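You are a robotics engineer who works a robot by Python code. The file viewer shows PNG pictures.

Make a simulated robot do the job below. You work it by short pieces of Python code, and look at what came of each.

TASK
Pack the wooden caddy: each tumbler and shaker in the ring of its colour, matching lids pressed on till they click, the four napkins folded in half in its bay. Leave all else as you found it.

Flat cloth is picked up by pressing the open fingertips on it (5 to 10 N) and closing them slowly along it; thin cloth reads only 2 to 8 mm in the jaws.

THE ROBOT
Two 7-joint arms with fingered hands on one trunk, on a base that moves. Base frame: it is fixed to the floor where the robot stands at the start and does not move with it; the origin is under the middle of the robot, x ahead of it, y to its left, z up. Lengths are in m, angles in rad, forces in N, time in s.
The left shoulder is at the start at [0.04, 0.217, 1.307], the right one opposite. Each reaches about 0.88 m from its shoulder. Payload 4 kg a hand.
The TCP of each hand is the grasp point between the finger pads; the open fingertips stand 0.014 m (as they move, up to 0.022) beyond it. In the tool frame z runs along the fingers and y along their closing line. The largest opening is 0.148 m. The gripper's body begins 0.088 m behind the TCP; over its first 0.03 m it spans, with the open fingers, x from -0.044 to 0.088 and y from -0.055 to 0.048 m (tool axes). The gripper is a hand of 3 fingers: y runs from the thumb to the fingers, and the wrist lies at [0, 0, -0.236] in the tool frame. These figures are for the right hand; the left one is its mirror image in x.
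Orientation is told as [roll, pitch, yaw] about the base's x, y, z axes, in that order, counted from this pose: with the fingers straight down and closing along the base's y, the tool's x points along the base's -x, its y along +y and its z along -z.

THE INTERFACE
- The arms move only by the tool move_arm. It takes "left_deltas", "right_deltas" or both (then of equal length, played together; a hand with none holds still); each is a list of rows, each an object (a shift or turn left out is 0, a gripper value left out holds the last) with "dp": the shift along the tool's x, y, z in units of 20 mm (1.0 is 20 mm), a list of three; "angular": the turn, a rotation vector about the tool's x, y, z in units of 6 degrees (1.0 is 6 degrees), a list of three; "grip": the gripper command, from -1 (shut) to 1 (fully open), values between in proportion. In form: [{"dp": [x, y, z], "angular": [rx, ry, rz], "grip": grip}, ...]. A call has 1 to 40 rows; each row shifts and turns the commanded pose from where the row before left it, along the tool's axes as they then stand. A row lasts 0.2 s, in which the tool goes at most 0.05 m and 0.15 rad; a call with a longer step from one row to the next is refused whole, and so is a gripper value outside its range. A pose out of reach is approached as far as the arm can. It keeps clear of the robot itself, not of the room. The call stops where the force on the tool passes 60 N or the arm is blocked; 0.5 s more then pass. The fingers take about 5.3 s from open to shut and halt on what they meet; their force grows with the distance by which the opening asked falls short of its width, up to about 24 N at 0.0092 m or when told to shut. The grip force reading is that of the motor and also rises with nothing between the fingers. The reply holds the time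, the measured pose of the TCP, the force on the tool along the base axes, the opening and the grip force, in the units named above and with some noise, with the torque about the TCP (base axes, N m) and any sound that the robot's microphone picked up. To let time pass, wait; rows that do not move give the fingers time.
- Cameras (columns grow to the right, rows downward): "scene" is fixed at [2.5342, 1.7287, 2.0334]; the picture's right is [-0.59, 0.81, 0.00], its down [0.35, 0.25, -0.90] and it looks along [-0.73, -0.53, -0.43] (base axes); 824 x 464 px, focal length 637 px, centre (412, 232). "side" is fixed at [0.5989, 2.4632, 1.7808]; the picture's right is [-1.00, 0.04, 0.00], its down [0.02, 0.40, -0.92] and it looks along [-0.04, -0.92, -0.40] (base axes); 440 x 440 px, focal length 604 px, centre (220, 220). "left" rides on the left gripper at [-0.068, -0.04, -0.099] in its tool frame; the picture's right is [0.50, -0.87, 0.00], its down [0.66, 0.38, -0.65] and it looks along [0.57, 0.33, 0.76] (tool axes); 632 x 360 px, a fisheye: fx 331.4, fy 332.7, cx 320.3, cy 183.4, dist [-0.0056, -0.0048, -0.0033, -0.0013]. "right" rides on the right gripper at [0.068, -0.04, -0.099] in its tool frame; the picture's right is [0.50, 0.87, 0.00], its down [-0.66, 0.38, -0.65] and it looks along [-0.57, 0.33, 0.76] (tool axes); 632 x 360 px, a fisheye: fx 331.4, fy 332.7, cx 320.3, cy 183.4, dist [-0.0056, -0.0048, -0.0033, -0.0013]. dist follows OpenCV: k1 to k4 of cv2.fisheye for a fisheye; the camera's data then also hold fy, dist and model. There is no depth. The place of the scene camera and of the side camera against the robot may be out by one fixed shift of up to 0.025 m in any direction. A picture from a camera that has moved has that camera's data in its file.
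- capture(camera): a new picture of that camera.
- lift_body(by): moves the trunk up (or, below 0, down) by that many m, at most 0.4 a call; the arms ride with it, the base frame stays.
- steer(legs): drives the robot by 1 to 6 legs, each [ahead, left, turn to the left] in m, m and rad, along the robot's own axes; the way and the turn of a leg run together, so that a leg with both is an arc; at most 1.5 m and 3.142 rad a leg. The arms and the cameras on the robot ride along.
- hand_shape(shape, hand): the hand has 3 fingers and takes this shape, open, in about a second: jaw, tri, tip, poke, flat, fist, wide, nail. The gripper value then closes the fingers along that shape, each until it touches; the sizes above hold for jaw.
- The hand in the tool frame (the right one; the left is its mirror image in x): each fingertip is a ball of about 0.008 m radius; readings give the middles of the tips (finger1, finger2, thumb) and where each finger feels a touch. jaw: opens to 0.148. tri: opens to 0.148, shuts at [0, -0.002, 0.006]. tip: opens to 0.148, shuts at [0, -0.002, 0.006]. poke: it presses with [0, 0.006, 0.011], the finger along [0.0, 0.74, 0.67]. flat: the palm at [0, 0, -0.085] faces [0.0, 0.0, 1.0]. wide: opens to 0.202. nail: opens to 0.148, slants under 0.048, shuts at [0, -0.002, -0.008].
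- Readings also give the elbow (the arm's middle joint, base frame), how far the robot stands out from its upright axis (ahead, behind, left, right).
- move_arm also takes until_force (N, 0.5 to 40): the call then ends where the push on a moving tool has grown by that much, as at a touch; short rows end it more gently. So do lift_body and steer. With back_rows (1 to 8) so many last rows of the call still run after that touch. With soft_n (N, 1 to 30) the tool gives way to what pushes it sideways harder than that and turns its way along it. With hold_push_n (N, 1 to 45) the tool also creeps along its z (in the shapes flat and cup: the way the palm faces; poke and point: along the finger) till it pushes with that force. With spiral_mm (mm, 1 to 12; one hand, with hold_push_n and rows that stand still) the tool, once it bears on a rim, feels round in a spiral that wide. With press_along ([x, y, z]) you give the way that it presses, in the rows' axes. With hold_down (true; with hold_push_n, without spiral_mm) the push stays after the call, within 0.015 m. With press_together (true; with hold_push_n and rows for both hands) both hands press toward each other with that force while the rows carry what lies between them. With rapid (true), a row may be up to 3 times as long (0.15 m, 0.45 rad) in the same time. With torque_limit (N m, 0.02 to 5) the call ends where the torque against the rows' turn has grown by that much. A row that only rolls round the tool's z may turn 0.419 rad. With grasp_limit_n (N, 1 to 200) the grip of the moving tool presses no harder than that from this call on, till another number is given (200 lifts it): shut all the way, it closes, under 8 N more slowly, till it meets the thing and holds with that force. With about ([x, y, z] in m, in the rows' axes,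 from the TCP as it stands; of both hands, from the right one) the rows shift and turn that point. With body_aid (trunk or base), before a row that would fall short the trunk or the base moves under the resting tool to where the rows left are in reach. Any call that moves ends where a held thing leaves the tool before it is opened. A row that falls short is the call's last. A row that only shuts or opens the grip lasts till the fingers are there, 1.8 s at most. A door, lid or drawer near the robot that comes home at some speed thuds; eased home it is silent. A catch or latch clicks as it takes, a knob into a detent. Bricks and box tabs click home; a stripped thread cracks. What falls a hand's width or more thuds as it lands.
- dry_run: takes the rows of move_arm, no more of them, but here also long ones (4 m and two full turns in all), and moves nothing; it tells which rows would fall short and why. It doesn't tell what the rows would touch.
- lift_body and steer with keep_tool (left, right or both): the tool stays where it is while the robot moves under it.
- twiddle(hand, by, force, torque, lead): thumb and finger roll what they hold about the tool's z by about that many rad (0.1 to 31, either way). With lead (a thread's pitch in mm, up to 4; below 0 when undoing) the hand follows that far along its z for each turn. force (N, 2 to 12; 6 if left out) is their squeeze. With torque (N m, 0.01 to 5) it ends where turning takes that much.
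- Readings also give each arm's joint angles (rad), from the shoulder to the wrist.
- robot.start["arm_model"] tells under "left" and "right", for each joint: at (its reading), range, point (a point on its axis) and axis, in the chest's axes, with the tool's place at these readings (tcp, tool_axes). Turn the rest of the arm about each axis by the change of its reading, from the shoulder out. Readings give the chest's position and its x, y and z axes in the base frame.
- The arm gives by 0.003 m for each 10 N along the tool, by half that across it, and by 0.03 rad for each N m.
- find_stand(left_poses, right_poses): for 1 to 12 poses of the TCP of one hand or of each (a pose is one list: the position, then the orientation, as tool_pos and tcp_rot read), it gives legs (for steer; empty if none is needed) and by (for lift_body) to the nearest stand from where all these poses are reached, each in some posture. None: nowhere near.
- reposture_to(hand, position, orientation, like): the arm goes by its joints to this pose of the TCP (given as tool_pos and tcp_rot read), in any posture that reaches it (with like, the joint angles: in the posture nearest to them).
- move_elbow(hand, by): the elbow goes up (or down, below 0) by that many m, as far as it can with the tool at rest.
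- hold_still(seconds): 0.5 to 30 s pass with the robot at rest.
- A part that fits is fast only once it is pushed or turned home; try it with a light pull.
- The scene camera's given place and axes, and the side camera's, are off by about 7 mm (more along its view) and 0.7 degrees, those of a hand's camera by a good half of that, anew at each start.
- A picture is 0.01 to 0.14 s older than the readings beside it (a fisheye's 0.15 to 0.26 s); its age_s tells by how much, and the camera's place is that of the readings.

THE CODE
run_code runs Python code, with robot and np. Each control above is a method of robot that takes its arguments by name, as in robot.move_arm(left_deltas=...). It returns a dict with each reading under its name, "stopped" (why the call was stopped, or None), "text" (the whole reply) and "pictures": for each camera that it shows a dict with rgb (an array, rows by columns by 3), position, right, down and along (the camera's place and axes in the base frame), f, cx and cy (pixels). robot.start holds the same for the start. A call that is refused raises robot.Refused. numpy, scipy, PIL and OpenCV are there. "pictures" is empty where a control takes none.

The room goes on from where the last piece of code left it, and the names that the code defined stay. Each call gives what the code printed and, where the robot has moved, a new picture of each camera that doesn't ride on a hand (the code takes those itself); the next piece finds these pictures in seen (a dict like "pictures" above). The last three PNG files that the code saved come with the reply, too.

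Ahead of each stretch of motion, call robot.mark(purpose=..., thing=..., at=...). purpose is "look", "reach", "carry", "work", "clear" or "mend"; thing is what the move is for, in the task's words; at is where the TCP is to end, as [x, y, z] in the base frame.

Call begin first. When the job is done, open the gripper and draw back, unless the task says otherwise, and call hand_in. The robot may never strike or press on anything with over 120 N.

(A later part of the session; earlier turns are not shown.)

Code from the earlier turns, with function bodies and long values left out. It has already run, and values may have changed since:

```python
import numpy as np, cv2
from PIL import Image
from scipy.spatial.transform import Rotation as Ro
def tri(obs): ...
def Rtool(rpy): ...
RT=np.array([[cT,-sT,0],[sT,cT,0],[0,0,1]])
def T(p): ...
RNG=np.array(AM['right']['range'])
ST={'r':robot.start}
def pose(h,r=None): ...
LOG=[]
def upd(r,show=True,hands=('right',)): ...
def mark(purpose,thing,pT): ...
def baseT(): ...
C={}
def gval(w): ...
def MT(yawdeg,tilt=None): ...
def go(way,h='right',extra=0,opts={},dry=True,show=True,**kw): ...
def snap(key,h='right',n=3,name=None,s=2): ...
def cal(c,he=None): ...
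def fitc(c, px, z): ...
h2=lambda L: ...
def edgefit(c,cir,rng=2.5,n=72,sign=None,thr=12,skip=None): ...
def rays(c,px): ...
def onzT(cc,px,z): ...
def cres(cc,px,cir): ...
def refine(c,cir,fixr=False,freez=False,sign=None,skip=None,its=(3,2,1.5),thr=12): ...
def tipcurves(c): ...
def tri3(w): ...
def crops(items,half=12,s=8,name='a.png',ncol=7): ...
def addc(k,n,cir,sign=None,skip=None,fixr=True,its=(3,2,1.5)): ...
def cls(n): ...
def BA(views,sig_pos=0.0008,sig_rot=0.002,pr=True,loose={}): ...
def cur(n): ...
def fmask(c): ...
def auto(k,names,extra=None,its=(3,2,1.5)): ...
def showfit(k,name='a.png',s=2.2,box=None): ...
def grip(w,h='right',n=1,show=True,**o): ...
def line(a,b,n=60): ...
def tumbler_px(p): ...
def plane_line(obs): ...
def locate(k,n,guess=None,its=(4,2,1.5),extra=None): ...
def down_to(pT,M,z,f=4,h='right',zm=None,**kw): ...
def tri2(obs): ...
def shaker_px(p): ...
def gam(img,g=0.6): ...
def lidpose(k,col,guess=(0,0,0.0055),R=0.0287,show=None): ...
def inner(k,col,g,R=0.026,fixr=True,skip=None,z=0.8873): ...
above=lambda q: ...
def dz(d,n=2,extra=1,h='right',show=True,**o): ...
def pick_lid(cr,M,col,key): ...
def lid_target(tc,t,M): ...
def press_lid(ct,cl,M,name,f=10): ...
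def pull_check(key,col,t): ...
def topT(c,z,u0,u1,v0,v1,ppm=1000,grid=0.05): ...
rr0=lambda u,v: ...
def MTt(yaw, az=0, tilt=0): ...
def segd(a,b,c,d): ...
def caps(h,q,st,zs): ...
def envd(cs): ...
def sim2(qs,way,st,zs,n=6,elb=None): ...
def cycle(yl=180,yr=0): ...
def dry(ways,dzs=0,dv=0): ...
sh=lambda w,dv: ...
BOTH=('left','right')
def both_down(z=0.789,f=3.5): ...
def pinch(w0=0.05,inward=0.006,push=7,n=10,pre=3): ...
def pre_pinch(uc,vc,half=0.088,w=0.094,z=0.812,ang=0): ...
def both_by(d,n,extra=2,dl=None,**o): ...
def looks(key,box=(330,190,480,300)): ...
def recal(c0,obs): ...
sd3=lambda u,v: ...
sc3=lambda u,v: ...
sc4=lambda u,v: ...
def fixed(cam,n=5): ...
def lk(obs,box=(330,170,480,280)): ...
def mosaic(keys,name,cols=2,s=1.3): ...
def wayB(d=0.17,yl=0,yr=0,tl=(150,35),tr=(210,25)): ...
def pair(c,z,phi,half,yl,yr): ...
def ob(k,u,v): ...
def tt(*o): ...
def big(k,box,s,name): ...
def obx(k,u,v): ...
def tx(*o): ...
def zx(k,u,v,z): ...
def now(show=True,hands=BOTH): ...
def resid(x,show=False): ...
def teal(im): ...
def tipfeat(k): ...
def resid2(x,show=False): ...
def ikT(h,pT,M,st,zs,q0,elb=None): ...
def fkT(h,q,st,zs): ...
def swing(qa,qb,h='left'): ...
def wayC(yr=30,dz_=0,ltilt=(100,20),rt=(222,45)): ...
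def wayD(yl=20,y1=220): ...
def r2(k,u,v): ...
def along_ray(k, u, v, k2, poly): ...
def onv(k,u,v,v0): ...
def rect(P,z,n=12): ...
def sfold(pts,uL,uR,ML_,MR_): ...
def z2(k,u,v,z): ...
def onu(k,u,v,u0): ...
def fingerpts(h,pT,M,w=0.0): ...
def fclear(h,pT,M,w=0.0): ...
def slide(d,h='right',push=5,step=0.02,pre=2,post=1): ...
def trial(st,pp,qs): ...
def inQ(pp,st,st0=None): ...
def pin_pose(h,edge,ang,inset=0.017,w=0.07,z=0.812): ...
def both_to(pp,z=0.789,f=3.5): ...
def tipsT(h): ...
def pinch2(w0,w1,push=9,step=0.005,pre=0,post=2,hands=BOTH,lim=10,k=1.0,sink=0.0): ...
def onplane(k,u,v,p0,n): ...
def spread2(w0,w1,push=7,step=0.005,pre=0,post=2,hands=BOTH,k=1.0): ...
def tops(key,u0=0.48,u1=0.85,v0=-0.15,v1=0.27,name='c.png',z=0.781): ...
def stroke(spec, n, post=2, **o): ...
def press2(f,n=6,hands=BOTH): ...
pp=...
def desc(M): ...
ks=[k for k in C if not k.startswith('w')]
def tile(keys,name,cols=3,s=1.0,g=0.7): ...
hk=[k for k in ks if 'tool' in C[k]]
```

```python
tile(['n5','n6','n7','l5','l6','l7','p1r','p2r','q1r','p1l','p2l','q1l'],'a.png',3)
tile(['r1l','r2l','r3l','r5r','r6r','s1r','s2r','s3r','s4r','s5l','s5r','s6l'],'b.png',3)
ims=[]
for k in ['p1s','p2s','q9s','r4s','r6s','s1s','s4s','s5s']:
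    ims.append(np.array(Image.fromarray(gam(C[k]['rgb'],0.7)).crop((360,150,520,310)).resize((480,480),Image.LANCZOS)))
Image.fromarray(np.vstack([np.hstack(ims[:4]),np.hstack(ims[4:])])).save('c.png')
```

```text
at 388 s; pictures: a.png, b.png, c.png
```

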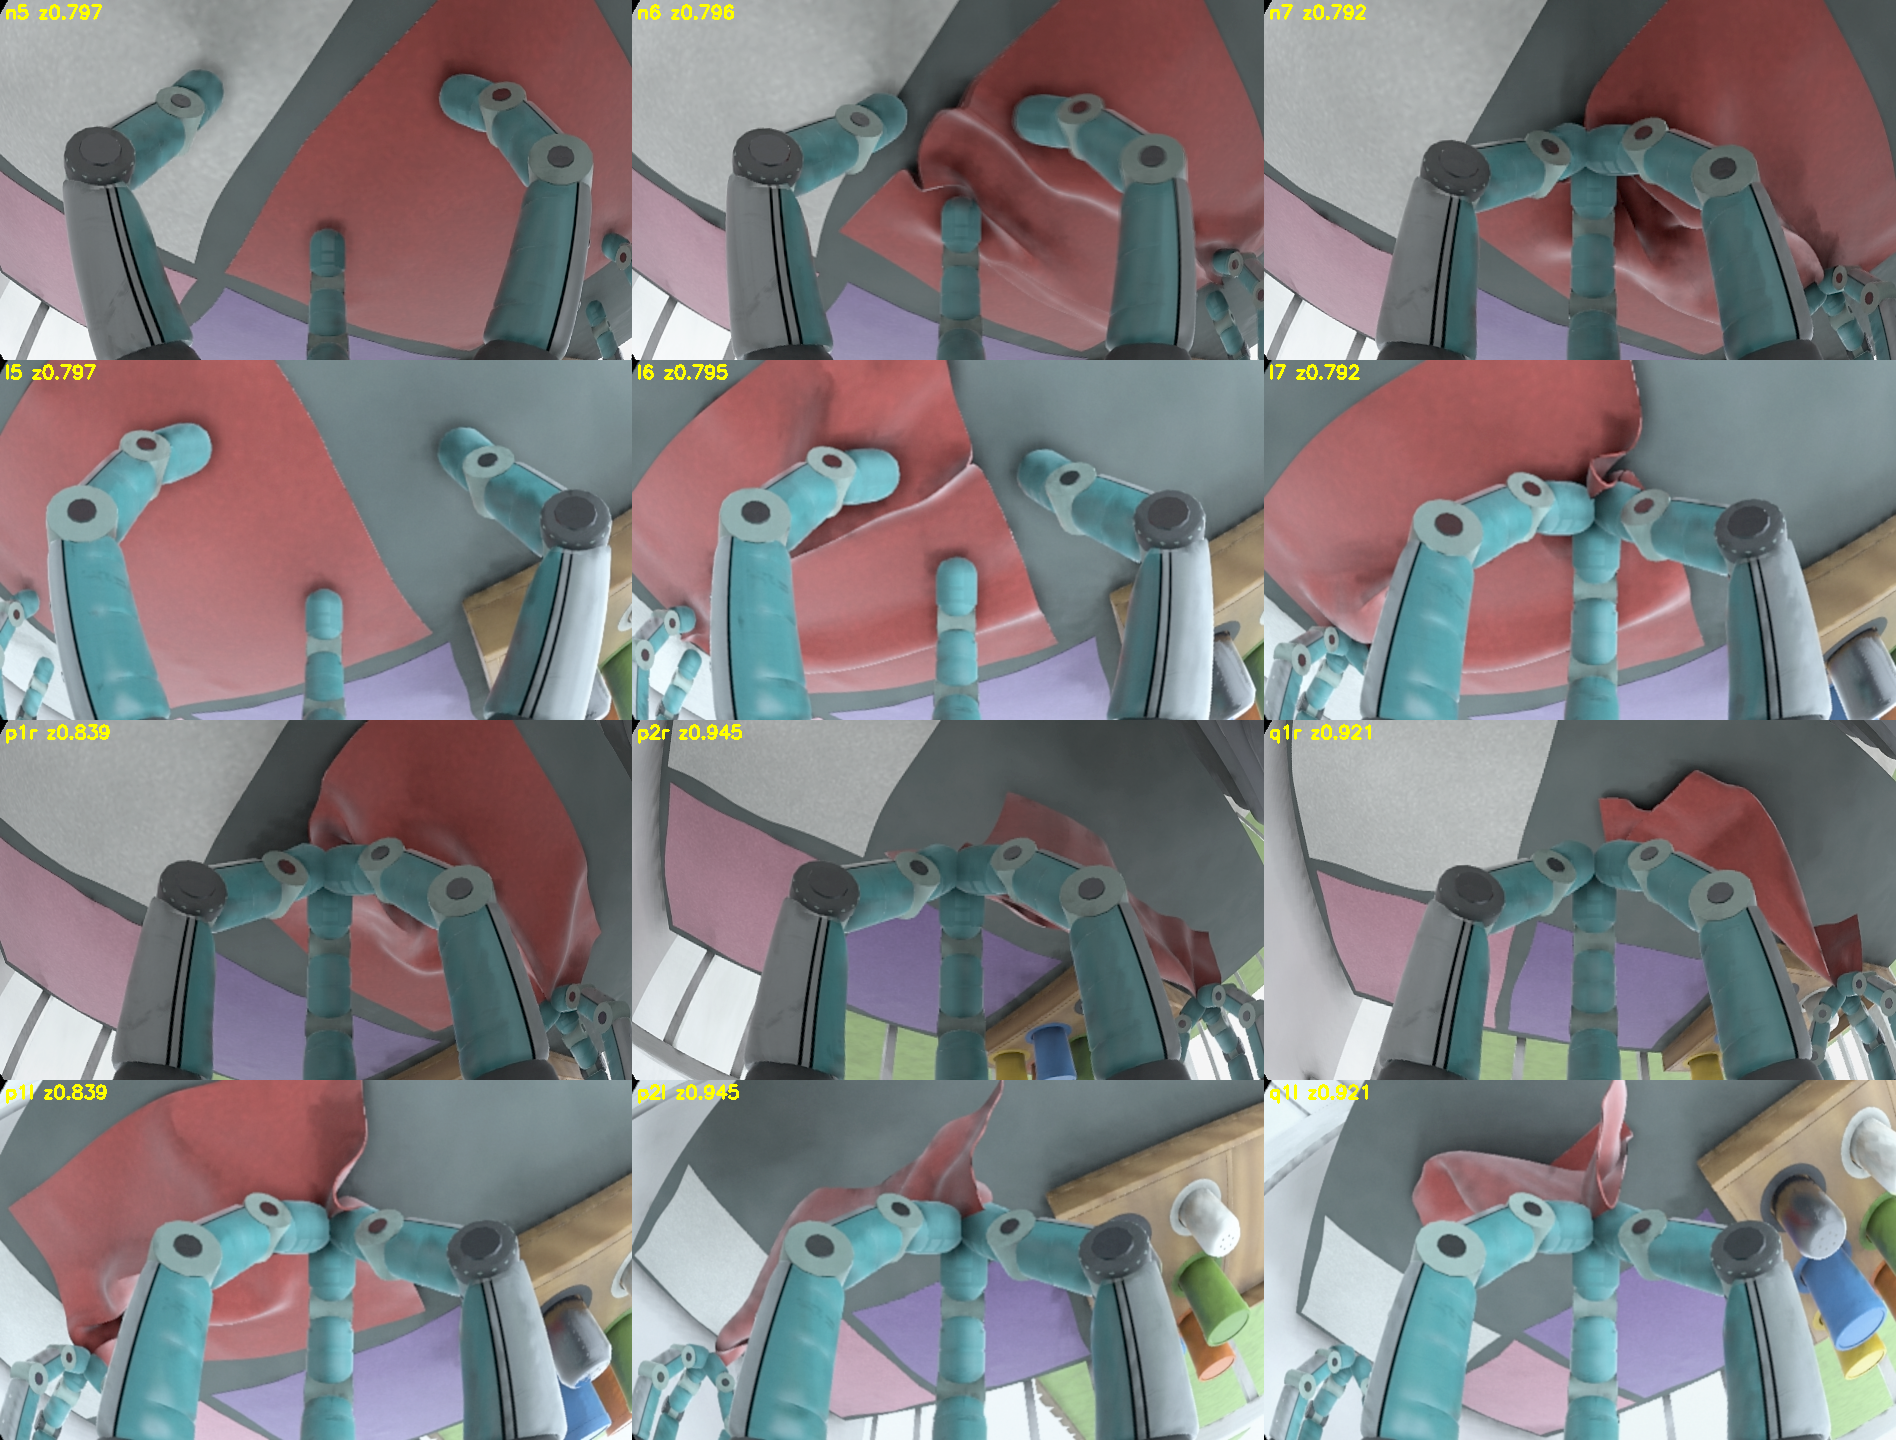

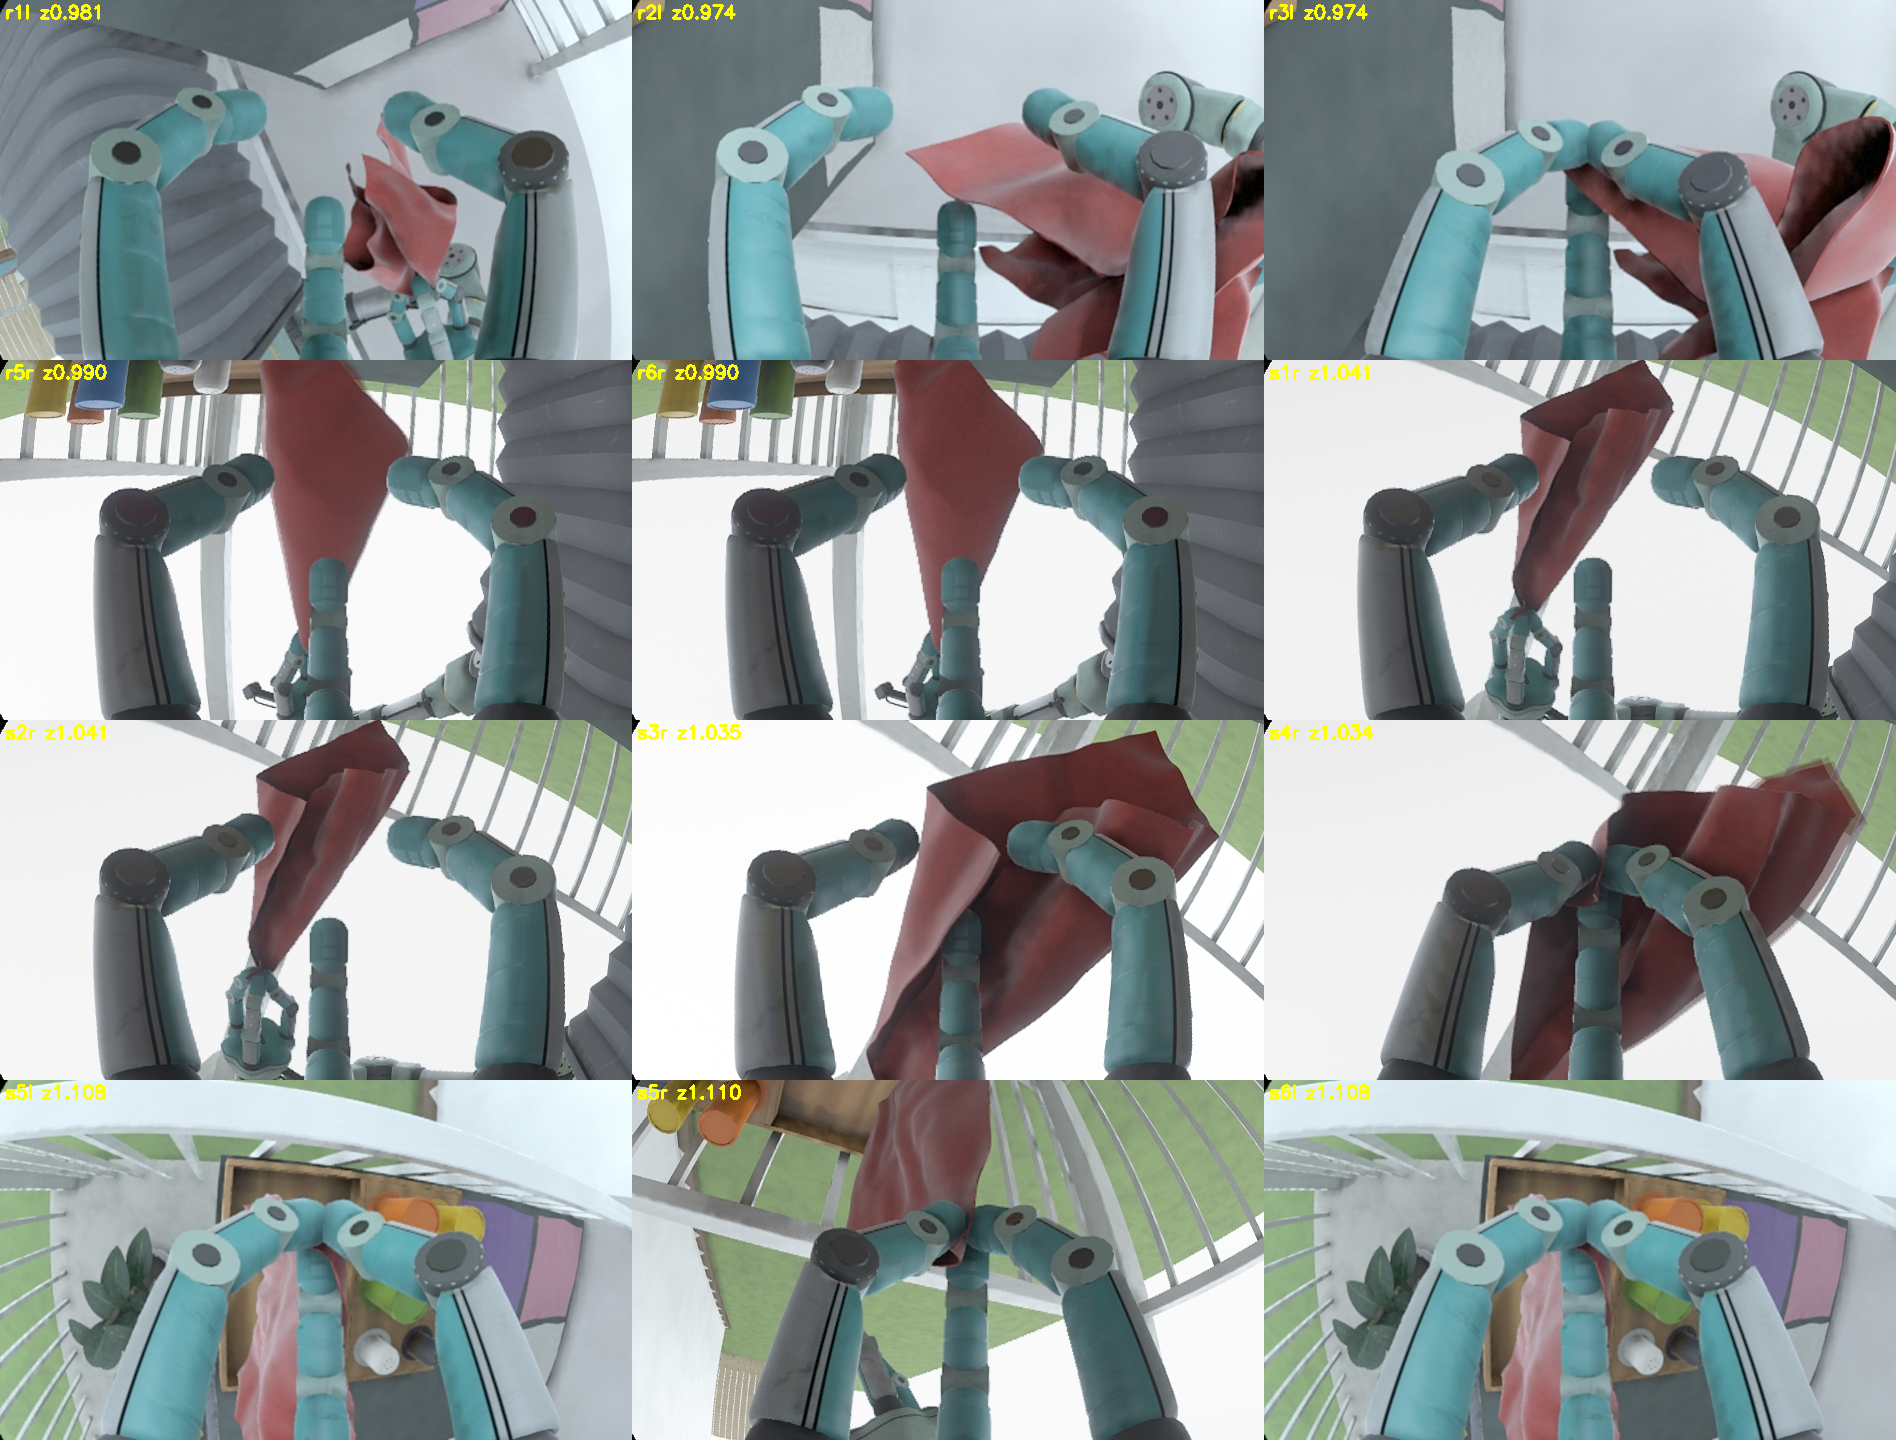

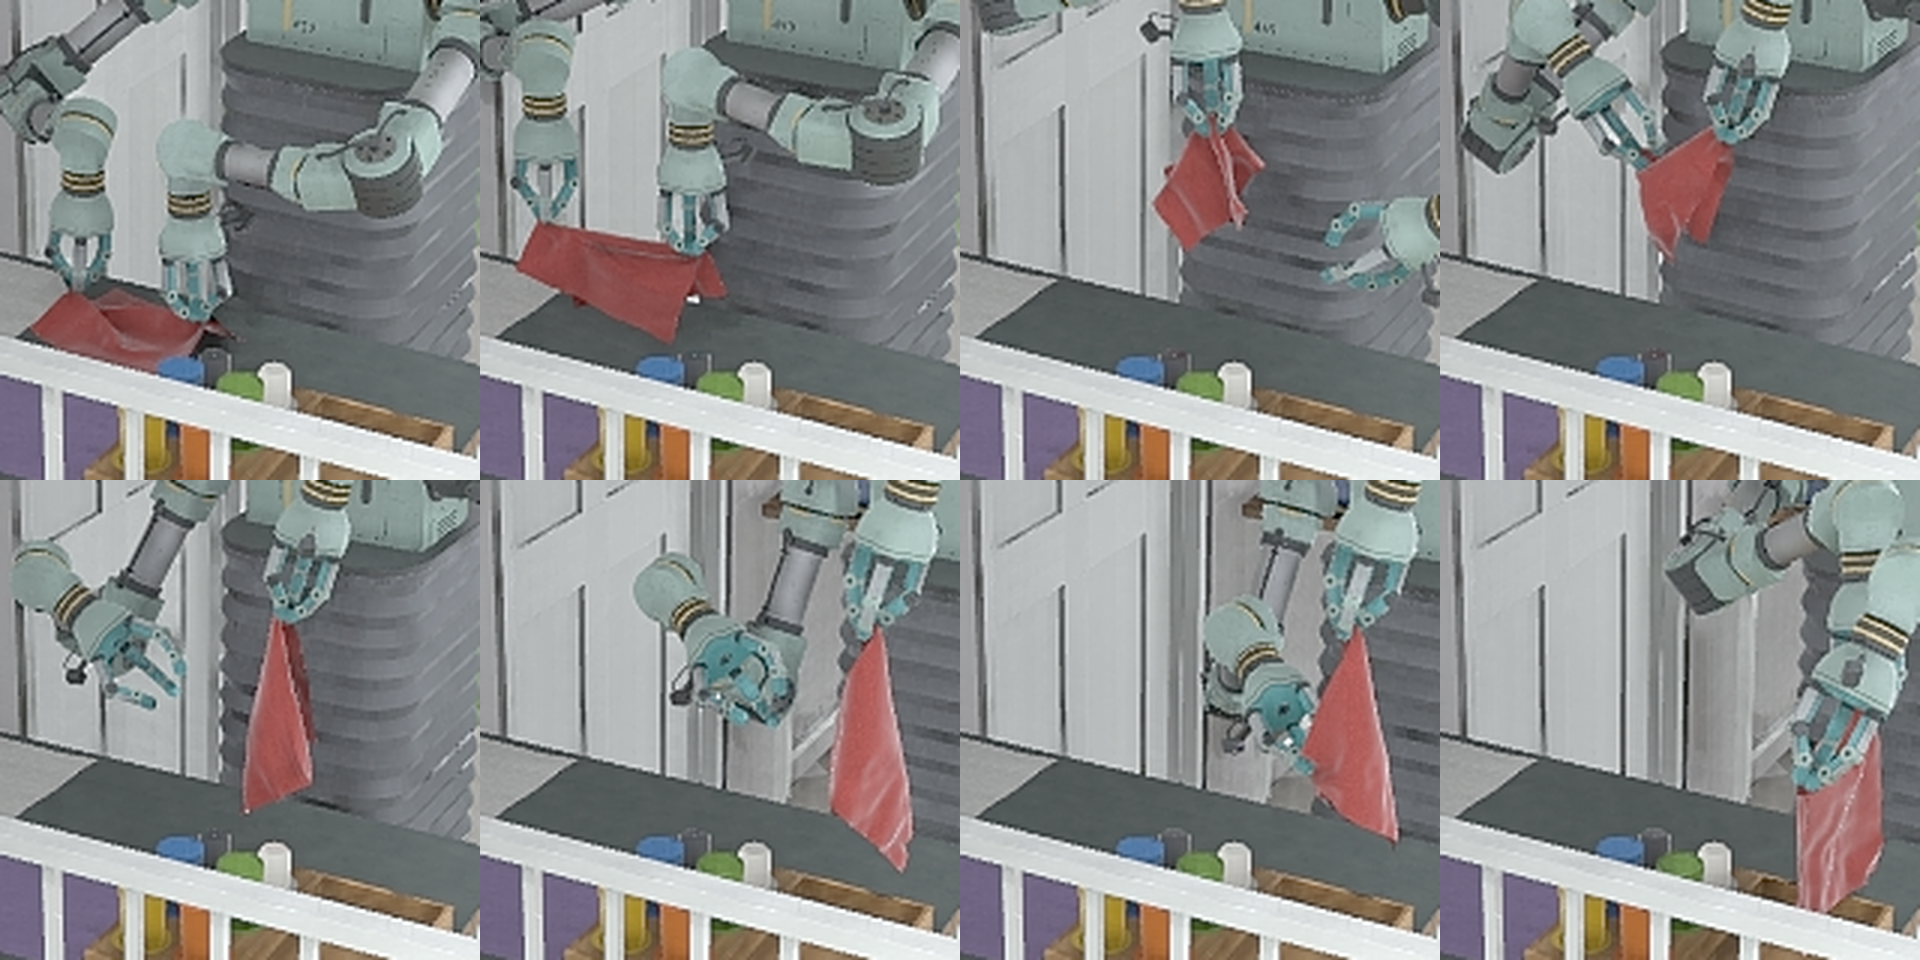

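```python
qs={h:np.array(ST['r'][h+'_joint angles']) for h in BOTH}; st=tuple(baseT()); zs=ST['r']['chest position'][2]
for yaw in (100,160,220):
  for az,tilt in ((100,65),(70,65)):
    print('=== yaw',yaw,'az',az,'tilt',tilt)
    q=sim2(qs,[('wait',{'left':((0.70,0.48,0.97),MTt(yaw,az,tilt)),'right':((0.69,0.0,0.82),MT(38))}),
               ('grasp',{'left':((0.68,0.30,0.92),MTt(yaw,az,tilt)),'right':((0.68,0.30,1.16),MTt(38,-120,10))})],st,zs,n=8)
```

```text
=== yaw 100 az 100 tilt 65
wait arms 0.139 wr-wr
    left  [ 1.41  1.14 -2.09  2.15  0.2   0.12 -0.77] err 0.000 mg 0.36(j4) elb [0.58 0.91 1.22] 0.087 fing-cup
    right [ 0.56  0.76 -0.62  1.63  1.63 -2.11 -1.18] err 0.000 mg 0.75(j6) elb [ 0.42 -0.07  1.04] 0.069 hand-table
grasp arms 0.126 fing-fing
    left  [ 1.    0.66 -1.71  2.06  0.28 -0.4  -0.64] err 0.000 mg 0.45(j4) elb [0.64 0.78 1.09] 0.082 cam-cup
    right [ 1.59  0.43 -1.13  2.02  2.55 -2.27  0.05] err 0.000 mg 0.32(j5) elb [0.61 0.01 1.28] 0.097 up-wall
=== yaw 100 az 70 tilt 65
wait arms 0.147 wr-wr
    left  [ 0.96  0.99 -1.33  1.76  2.69 -1.14 -2.26] err 0.000 mg 0.18(j5) elb [0.59 0.88 1.14] 0.075 fing-cup
    right [ 0.56  0.76 -0.62  1.63  1.63 -2.11 -1.18] err 0.000 mg 0.75(j6) elb [ 0.42 -0.07  1.04] 0.069 hand-table
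grasp arms 0.126 fing-fing
    left  [ 0.97  0.58 -1.46  1.68  2.32 -0.78 -2.12] err 0.000 mg 0.54(j5) elb [0.65 0.75 1.08] 0.05 cam-table
    right [ 1.59  0.43 -1.13  2.02  2.55 -2.27  0.05] err 0.000 mg 0.32(j5) elb [0.61 0.01 1.28] 0.097 up-wall
=== yaw 160 az 100 tilt 65
wait arms 0.145 wr-wr
    left  [ 1.68  1.03 -2.48  2.15  1.13  0.3  -0.69] err 0.000 mg 0.09(j3) elb [0.61 0.89 1.26] 0.082 fing-cup
    right [ 0.56  0.76 -0.62  1.63  1.63 -2.11 -1.18] err 0.000 mg 0.75(j6) elb [ 0.42 -0.07  1.04] 0.069 hand-table
grasp arms 0.126 fing-fing
    left  [ 1.46  0.46 -2.36  2.06  2.17  0.64 -1.71] err 0.000 mg 0.20(j3) elb [0.71 0.71 1.2 ] 0.092 fing-cup
    right [ 1.59  0.43 -1.13  2.02  2.55 -2.27  0.05] err 0.000 mg 0.32(j5) elb [0.61 0.01 1.28] 0.097 up-wall
=== yaw 160 az 70 tilt 65
wait arms 0.145 wr-wr
    left  [ 0.86  0.97 -1.17  1.76  2.62 -1.21 -1.12] err 0.000 mg 0.24(j5) elb [0.58 0.88 1.12] 0.071 fing-cup
    right [ 0.56  0.76 -0.62  1.63  1.63 -2.11 -1.18] err 0.000 mg 0.75(j6) elb [ 0.42 -0.07  1.04] 0.069 hand-table
grasp arms 0.126 fing-fing
    left  [ 0.87  0.56 -1.31  1.68  2.23 -0.89 -0.96] err 0.000 mg 0.64(j5) elb [0.63 0.75 1.06] 0.075 fing-cup
    right [ 1.59  0.43 -1.13  2.02  2.55 -2.27  0.05] err 0.000 mg 0.32(j5) elb [0.61 0.01 1.28] 0.097 up-wall
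=== yaw 220 az 100 tilt 65
wait arms 0.146 wr-wr
    left  [ 0.78  1.17 -1.3   2.15  1.95 -0.36 -0.25] err 0.000 mg 0.36(j4) elb [0.53 0.92 1.15] 0.077 fing-cup
    right [ 0.56  0.76 -0.62  1.63  1.63 -2.11 -1.18] err 0.000 mg 0.75(j6) elb [ 0.42 -0.07  1.04] 0.069 hand-table
grasp arms 0.126 fing-fing
    left  [ 0.65  0.63 -1.24  2.06  0.92 -0.6   0.74] err 0.000 mg 0.45(j4) elb [0.58 0.78 1.02] 0.092 fing-cup
    right [ 1.59  0.43 -1.13  2.02  2.55 -2.27  0.05] err 0.000 mg 0.32(j5) elb [0.61 0.01 1.28] 0.097 up-wall
=== yaw 220 az 70 tilt 65
wait arms 0.139 wr-wr
    left  [ 0.86  0.97 -1.18  1.76  2.63 -1.2  -0.08] err 0.000 mg 0.24(j5) elb [0.58 0.88 1.12] 0.066 fing-cup
    right [ 0.56  0.76 -0.62  1.63  1.63 -2.11 -1.18] err 0.000 mg 0.75(j6) elb [ 0.42 -0.07  1.04] 0.069 hand-table
grasp arms 0.126 fing-fing
    left  [ 0.88  0.56 -1.32  1.68  2.23 -0.89  0.08] err 0.000 mg 0.63(j5) elb [0.63 0.75 1.06] 0.075 fing-cup
    right [ 1.59  0.43 -1.13  2.02  2.55 -2.27  0.05] err 0.000 mg 0.32(j5) elb [0.61 0.01 1.28] 0.097 up-wall
at 388 s; pictures: none, as the robot has not moved
```

```python
pl=T(pose('left')[0]); pr=T(pose('right')[0])
mark('reach','white napkin',(0.688,0.003,0.795))
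r=go({'left':[(pl+[0,0,0.015],None),((0.675,0.26,0.90),MTt(175,70,15),0.05),((0.71,0.47,0.98),MTt(190,70,62),0.05)],
      'right':[(pr+[0,0,0.015],None),((0.665,-0.04,0.83),MT(5),0.125),((0.688,0.003,0.825),MT(38),0.125)]},vmax=0.13,wmax=0.5,extra=4)
print(tipsT('right').tolist())
looks('w23',(330,190,480,300)); Image.fromarray(topT(C['w23r'],0.781,0.48,0.85,-0.15,0.27,2000,0.05)).save('b.png')
```

```text
rows 20
t 392.7 stopped: None | base [0.2234, 0.4521, -0.013] chest z 1.2582
  left T [0.7099 0.4684 0.9761] rpy [  58.3  -26.6 -184.8] F [0.4, -2.7, 0.8] M [0.38, -0.02, -0.15] w 0.05 gf 0.1 q [0.871, 0.925, -1.115, 1.77, 2.531, -1.248, -0.456] elb [0.59 0.87 1.11]
  right T [0.6871 0.0046 0.8201] rpy [ 0.1  0.1 38.2] F [0.4, 1.5, -0.3] M [-0.28, 0.07, -0.02] w 0.124 gf 0.1 q [0.548, 0.768, -0.616, 1.662, 1.641, -2.117, -1.159] elb [ 0.42 -0.07  1.04]
  extra {'left_mean force': [0.61, -2.68, 0.71], 'right_mean force': [0.83, 0.96, -0.15], "left joints allow a turn about the tool's z of": [3.665, -3.84], "right joints allow a turn about the tool's z of": [4.189, -1.745], 'stops so far': '1, the hardest at 64 N'}
[[0.6176, -0.0055, 0.8142], [0.713, 0.0696, 0.8142], [0.7307, -0.0502, 0.815]]
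at 393 s; pictures: scene, side, a.png, c.png, b.png
```

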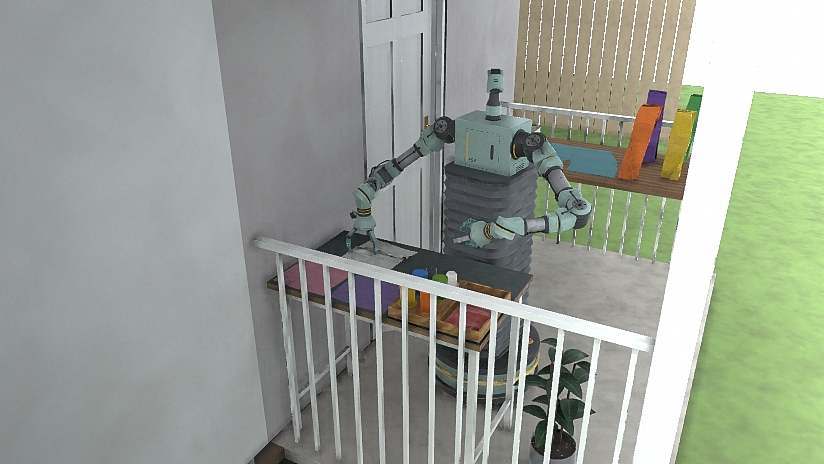

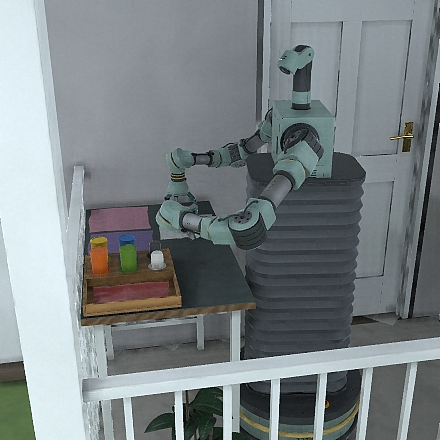

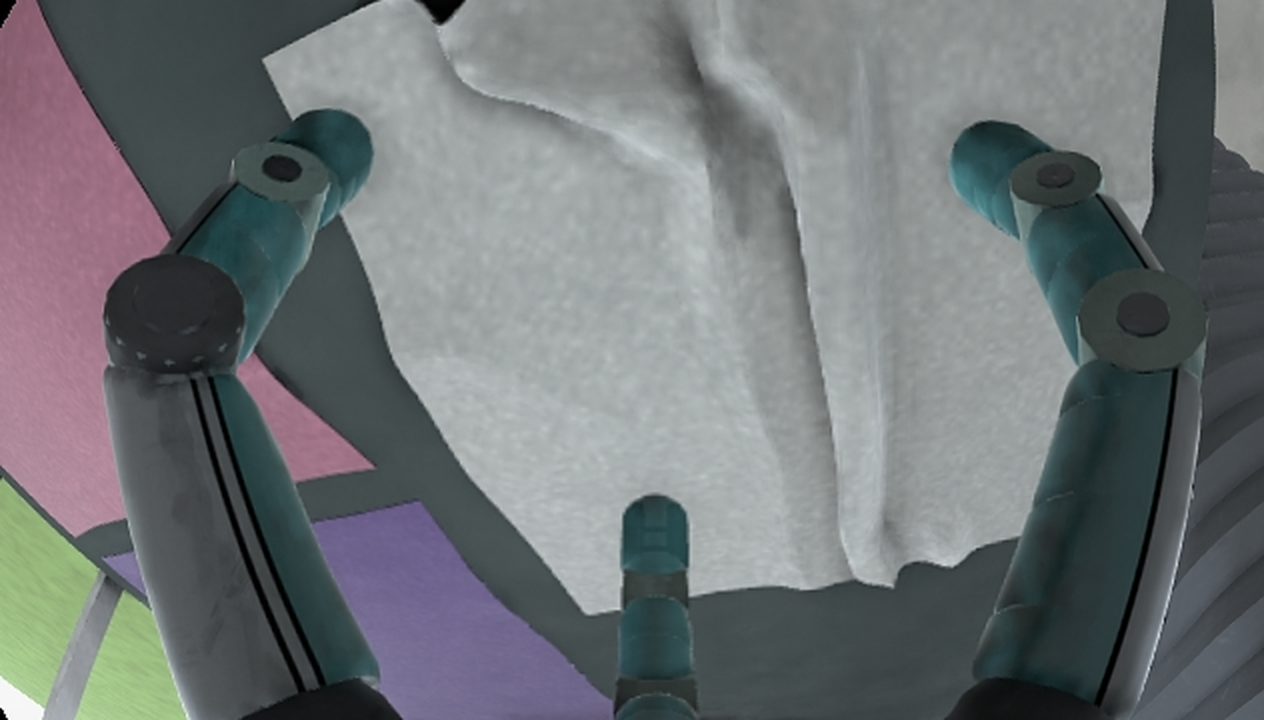

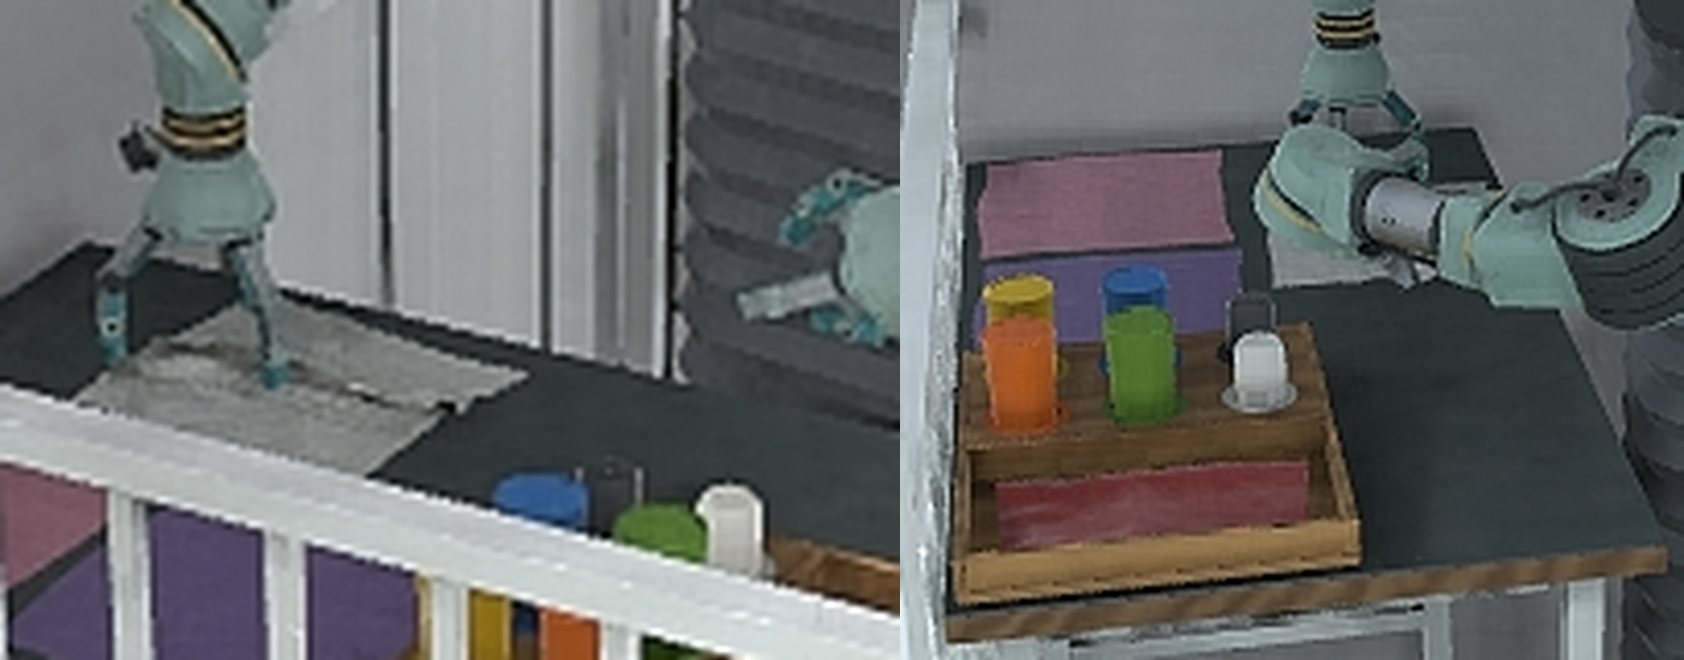

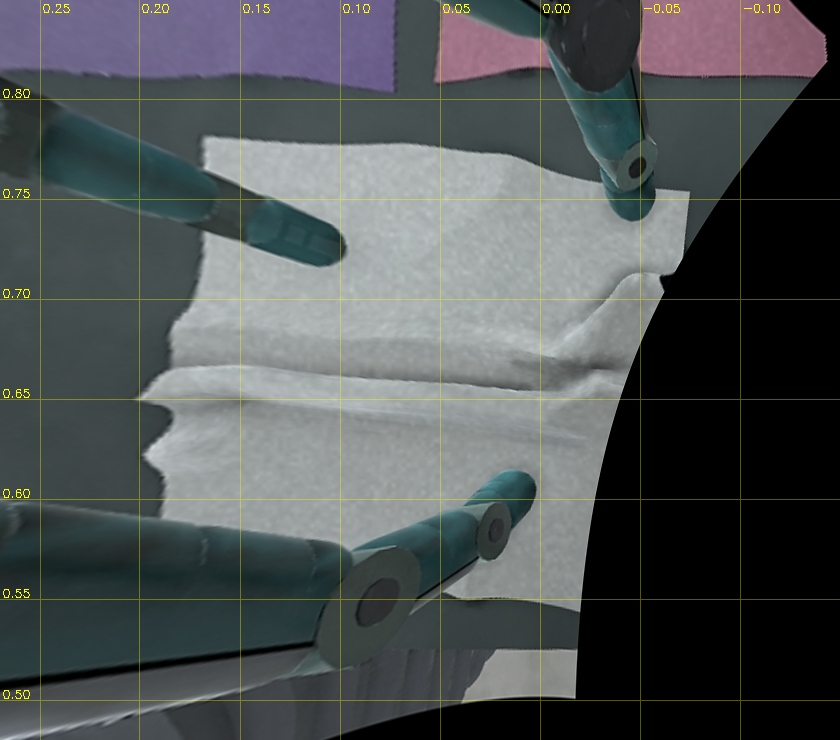

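```python
r=down_to((0.687,0.004),MT(38),0.787,f=3.5,h='right')
r=press2(9,6,('right',)); print(tipsT('right').tolist())
mark('work','white napkin',(0.687,0.004,0.793))
r=stroke({'right':(0.125,0.04,0.0,0.002,0.0)},16,post=3,grasp_limit_n=10); print(tipsT('right').tolist())
looks('w24',(330,210,450,298))
```

```text
rows 6
t 394.6 stopped: stopped in row 6 (right hand): the force on the tool changed by as much as was asked; the commanded pose now lies on the row's line, as far along as the tool got | base [0.2234, 0.4521, -0.013] chest z 1.2583
  right T [0.687  0.0045 0.7946] rpy [ 0.   0.  38.2] F [-0.2, 0.6, 0.8] M [-0.13, -0.02, -0.02] w 0.1248 gf 0.1 q [0.511, 0.737, -0.606, 1.609, 1.553, -2.046, -1.236] elb [ 0.41 -0.06  1.02]
  extra {"right joints allow a turn about the tool's z of": [4.189, -1.745], 'stops so far': '1, the hardest at 64 N', 'stopped in row 6 (right hand)': "the force on the tool changed by as much as was asked; the commanded pose now lies on the row's line, as far along as the tool got"}
t 396.0 stopped: None | base [0.2234, 0.4521, -0.013] chest z 1.2584
  right T [0.6872 0.0043 0.7947] rpy [ 0.1 -0.2 38.1] F [-1.0, 1.8, 10.1] M [-0.25, 0.15, 0.0] w 0.1264 gf 0.1 q [0.511, 0.735, -0.602, 1.602, 1.555, -2.04, -1.244] elb [ 0.41 -0.06  1.02]
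  extra {'left_mean force': [0.54, -2.27, 0.64], 'right_mean force': [-1.01, 0.66, 8.64], "right joints allow a turn about the tool's z of": [4.189, -1.745], 'stops so far': '1, the hardest at 64 N'}
[[0.6177, -0.0057, 0.7885], [0.7133, 0.07, 0.7892], [0.7306, -0.0505, 0.7881]]
t 403.5 stopped: None | base [0.2233, 0.4521, -0.013] chest z 1.2584
  right T [0.6878 0.0029 0.7937] rpy [-0.4 -0.1 37.9] F [0.5, -0.8, 9.1] M [-0.2, 0.06, -0.04] w 0.0332 gf 0.6 q [0.51, 0.735, -0.602, 1.604, 1.541, -2.035, -1.243] elb [ 0.41 -0.06  1.02]
  extra {'left_mean force': [0.24, -2.17, 0.79], 'right_mean force': [1.27, -1.1, 7.79], "right joints allow a turn about the tool's z of": [4.189, -1.745], 'stops so far': '1, the hardest at 64 N'}
[[0.6684, -0.0006, 0.7899], [0.6954, 0.0201, 0.7903], [0.7025, -0.0155, 0.7902]]
at 404 s; pictures: scene, side, a.png, b.png, c.png
```

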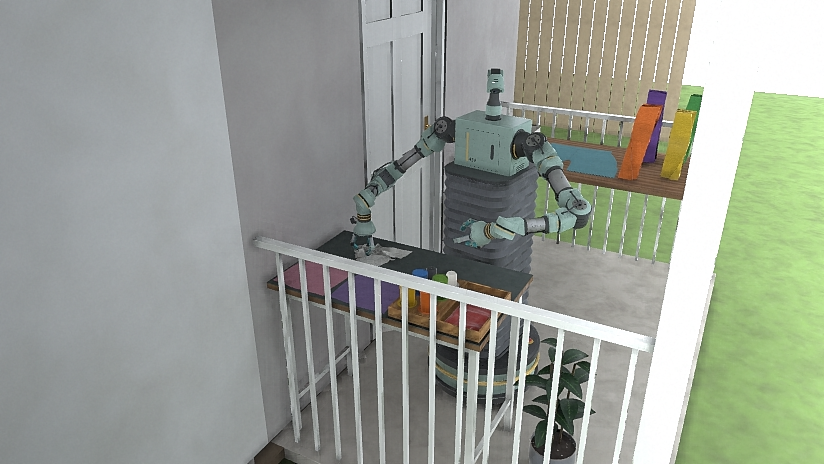

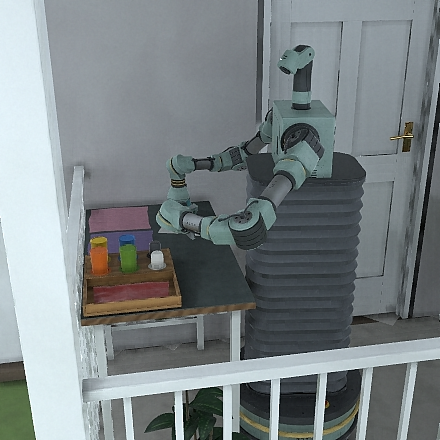

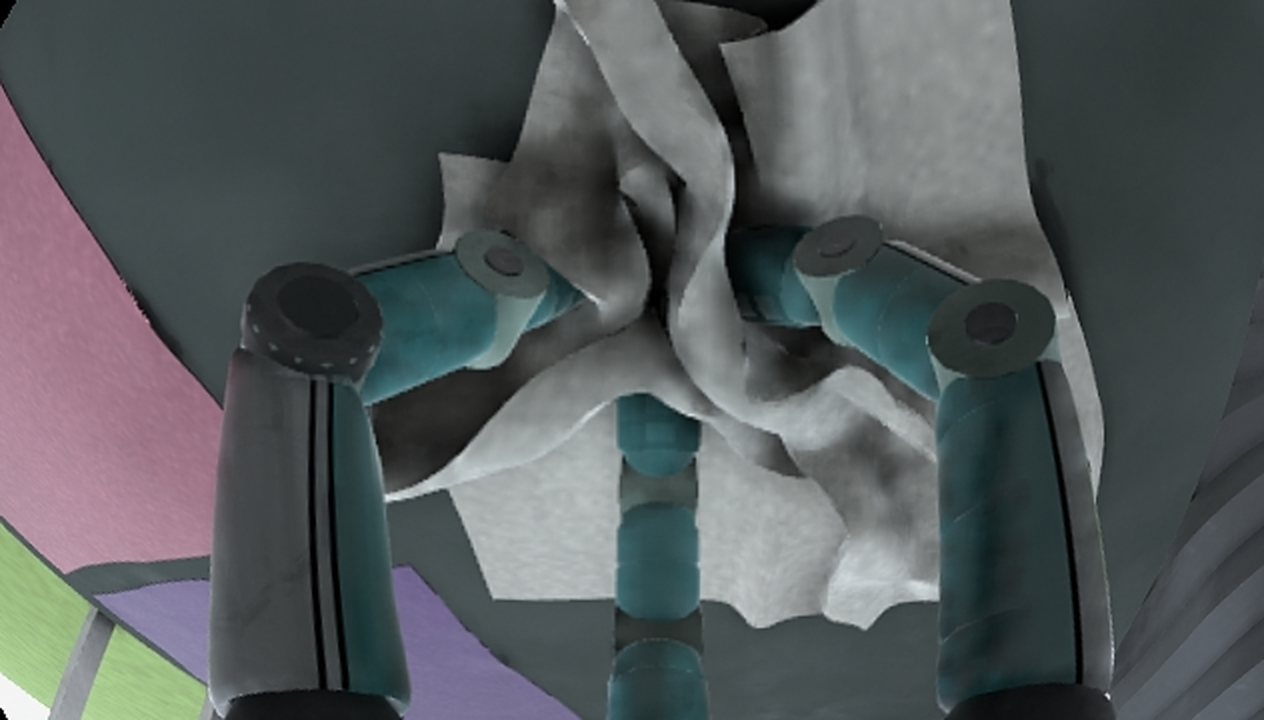

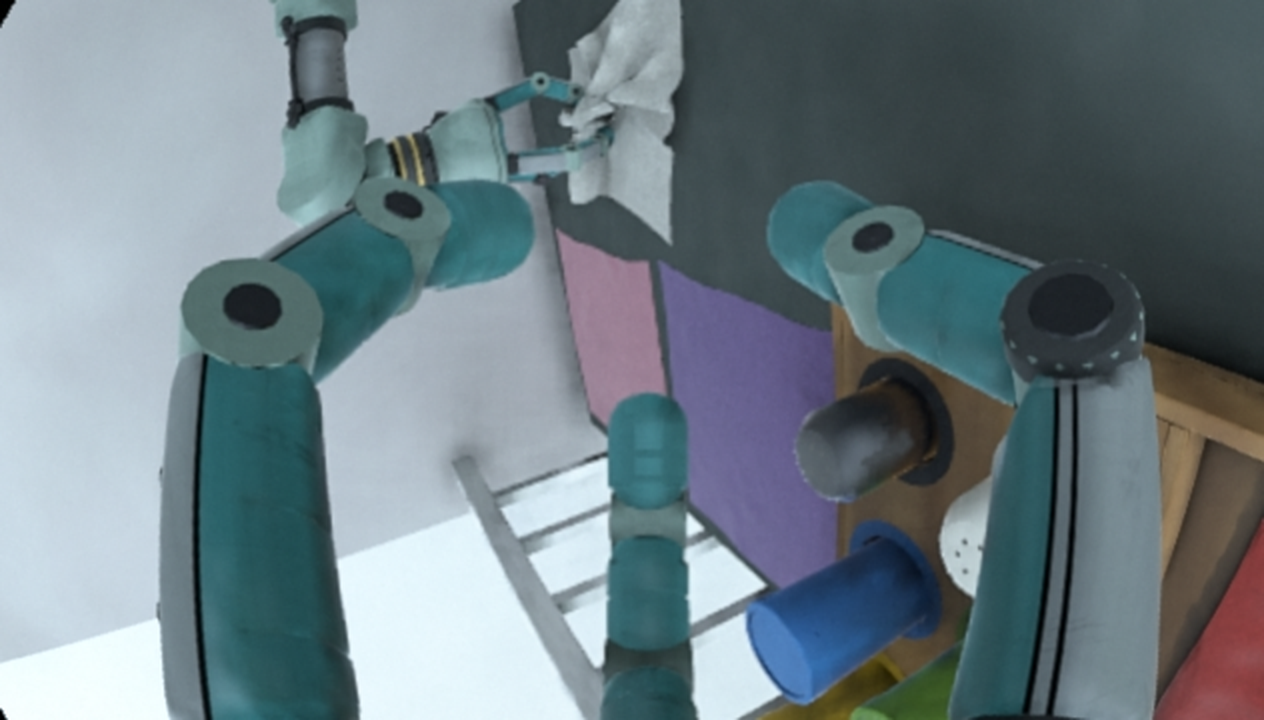

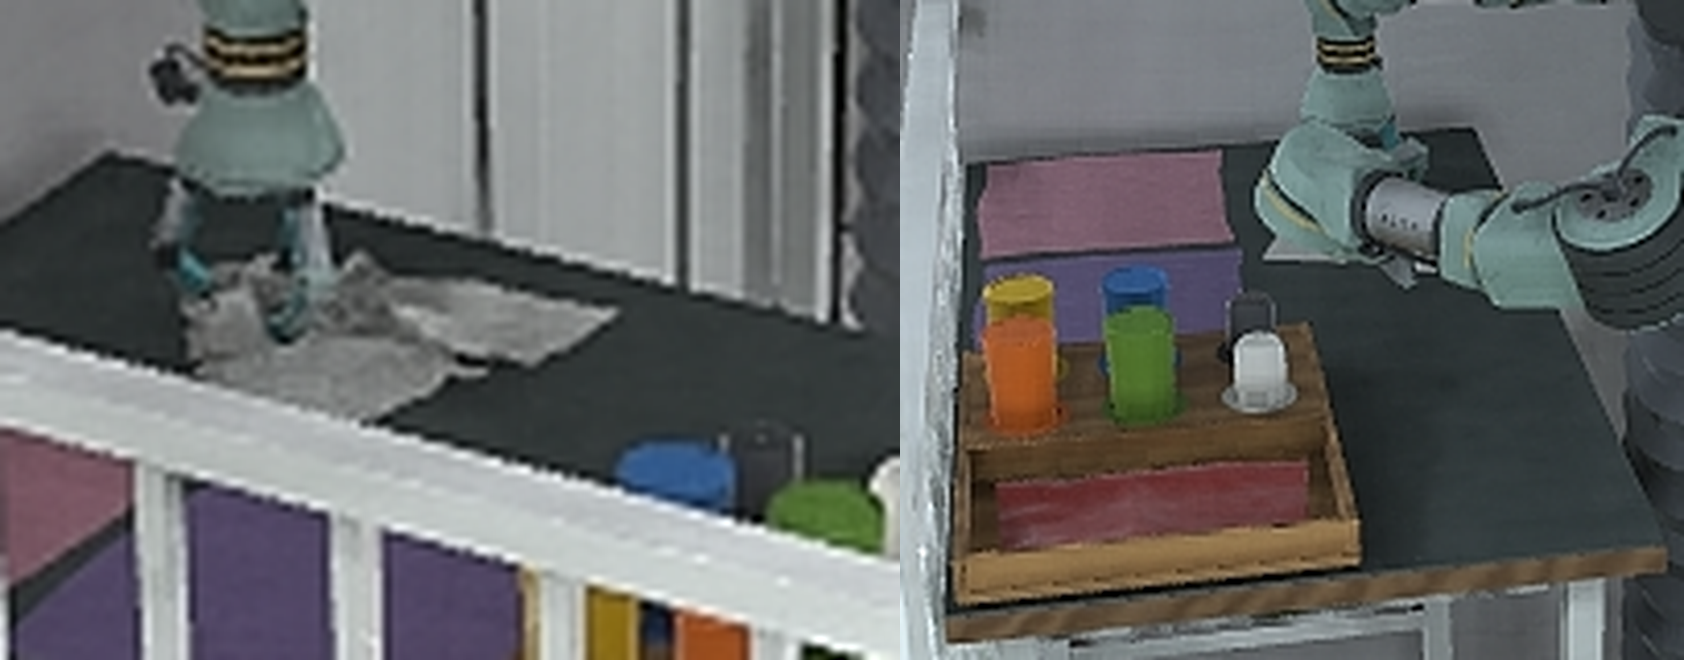

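```python
r=upd(robot.move_arm(right_deltas=[{'dp':[0,0,-0.04],'grip':-1}]*4+[{'grip':-1},{},{},{}],grasp_limit_n=10))
print(ST['r']['right_fingertips'])
snap('w25r',name='t1.png')
mark('carry','white napkin',(0.675,0.25,1.15))
r=go([((0.687,0.01,0.88),MT(38)),((0.68,0.12,1.06),MTt(38,-120,5)),((0.675,0.25,1.15),MTt(38,-120,10))],vmax=0.16,extra=6)
looks('w26',(350,150,500,300))
```

```text
t 405.7 stopped: None | base [0.2234, 0.4521, -0.013] chest z 1.2583
  right T [0.6874 0.0036 0.7935] rpy [-0.1  0.  38.1] F [1.5, -0.3, 2.9] M [-0.17, 0.01, -0.02] w 0.0168 gf 10.3 q [0.51, 0.737, -0.606, 1.606, 1.548, -2.039, -1.241] elb [ 0.41 -0.06  1.02]
  extra {'left_mean force': [0.4, -2.17, 0.67], 'right_mean force': [1.5, -0.21, 2.58], "right joints allow a turn about the tool's z of": [4.189, -1.745], 'stops so far': '1, the hardest at 64 N'}
[[0.0083, 0.0045, 0.0028], [-0.0083, 0.0043, 0.0033], [-0.0003, -0.0133, 0.0039]]
rows 23
t 410.4 stopped: None | base [0.2234, 0.4521, -0.011] chest z 1.2568
  right T [0.6757 0.2502 1.1499] rpy [ 3.9 -9.1 37.5] F [0.0, -0.4, -0.8] M [0.08, 0.01, -0.01] w 0.01 gf 9.8 q [1.581, 0.586, -1.131, 2.082, 2.552, -2.241, -0.054] elb [ 0.58 -0.03  1.27]
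  extra {'left_mean force': [0.58, -2.26, 0.74], 'right_mean force': [0.09, -0.39, -0.66], "right joints allow a turn about the tool's z of": [4.189, -3.316], 'stops so far': '1, the hardest at 64 N'}
at 410 s; pictures: scene, side, a.png, b.png, c.png
```

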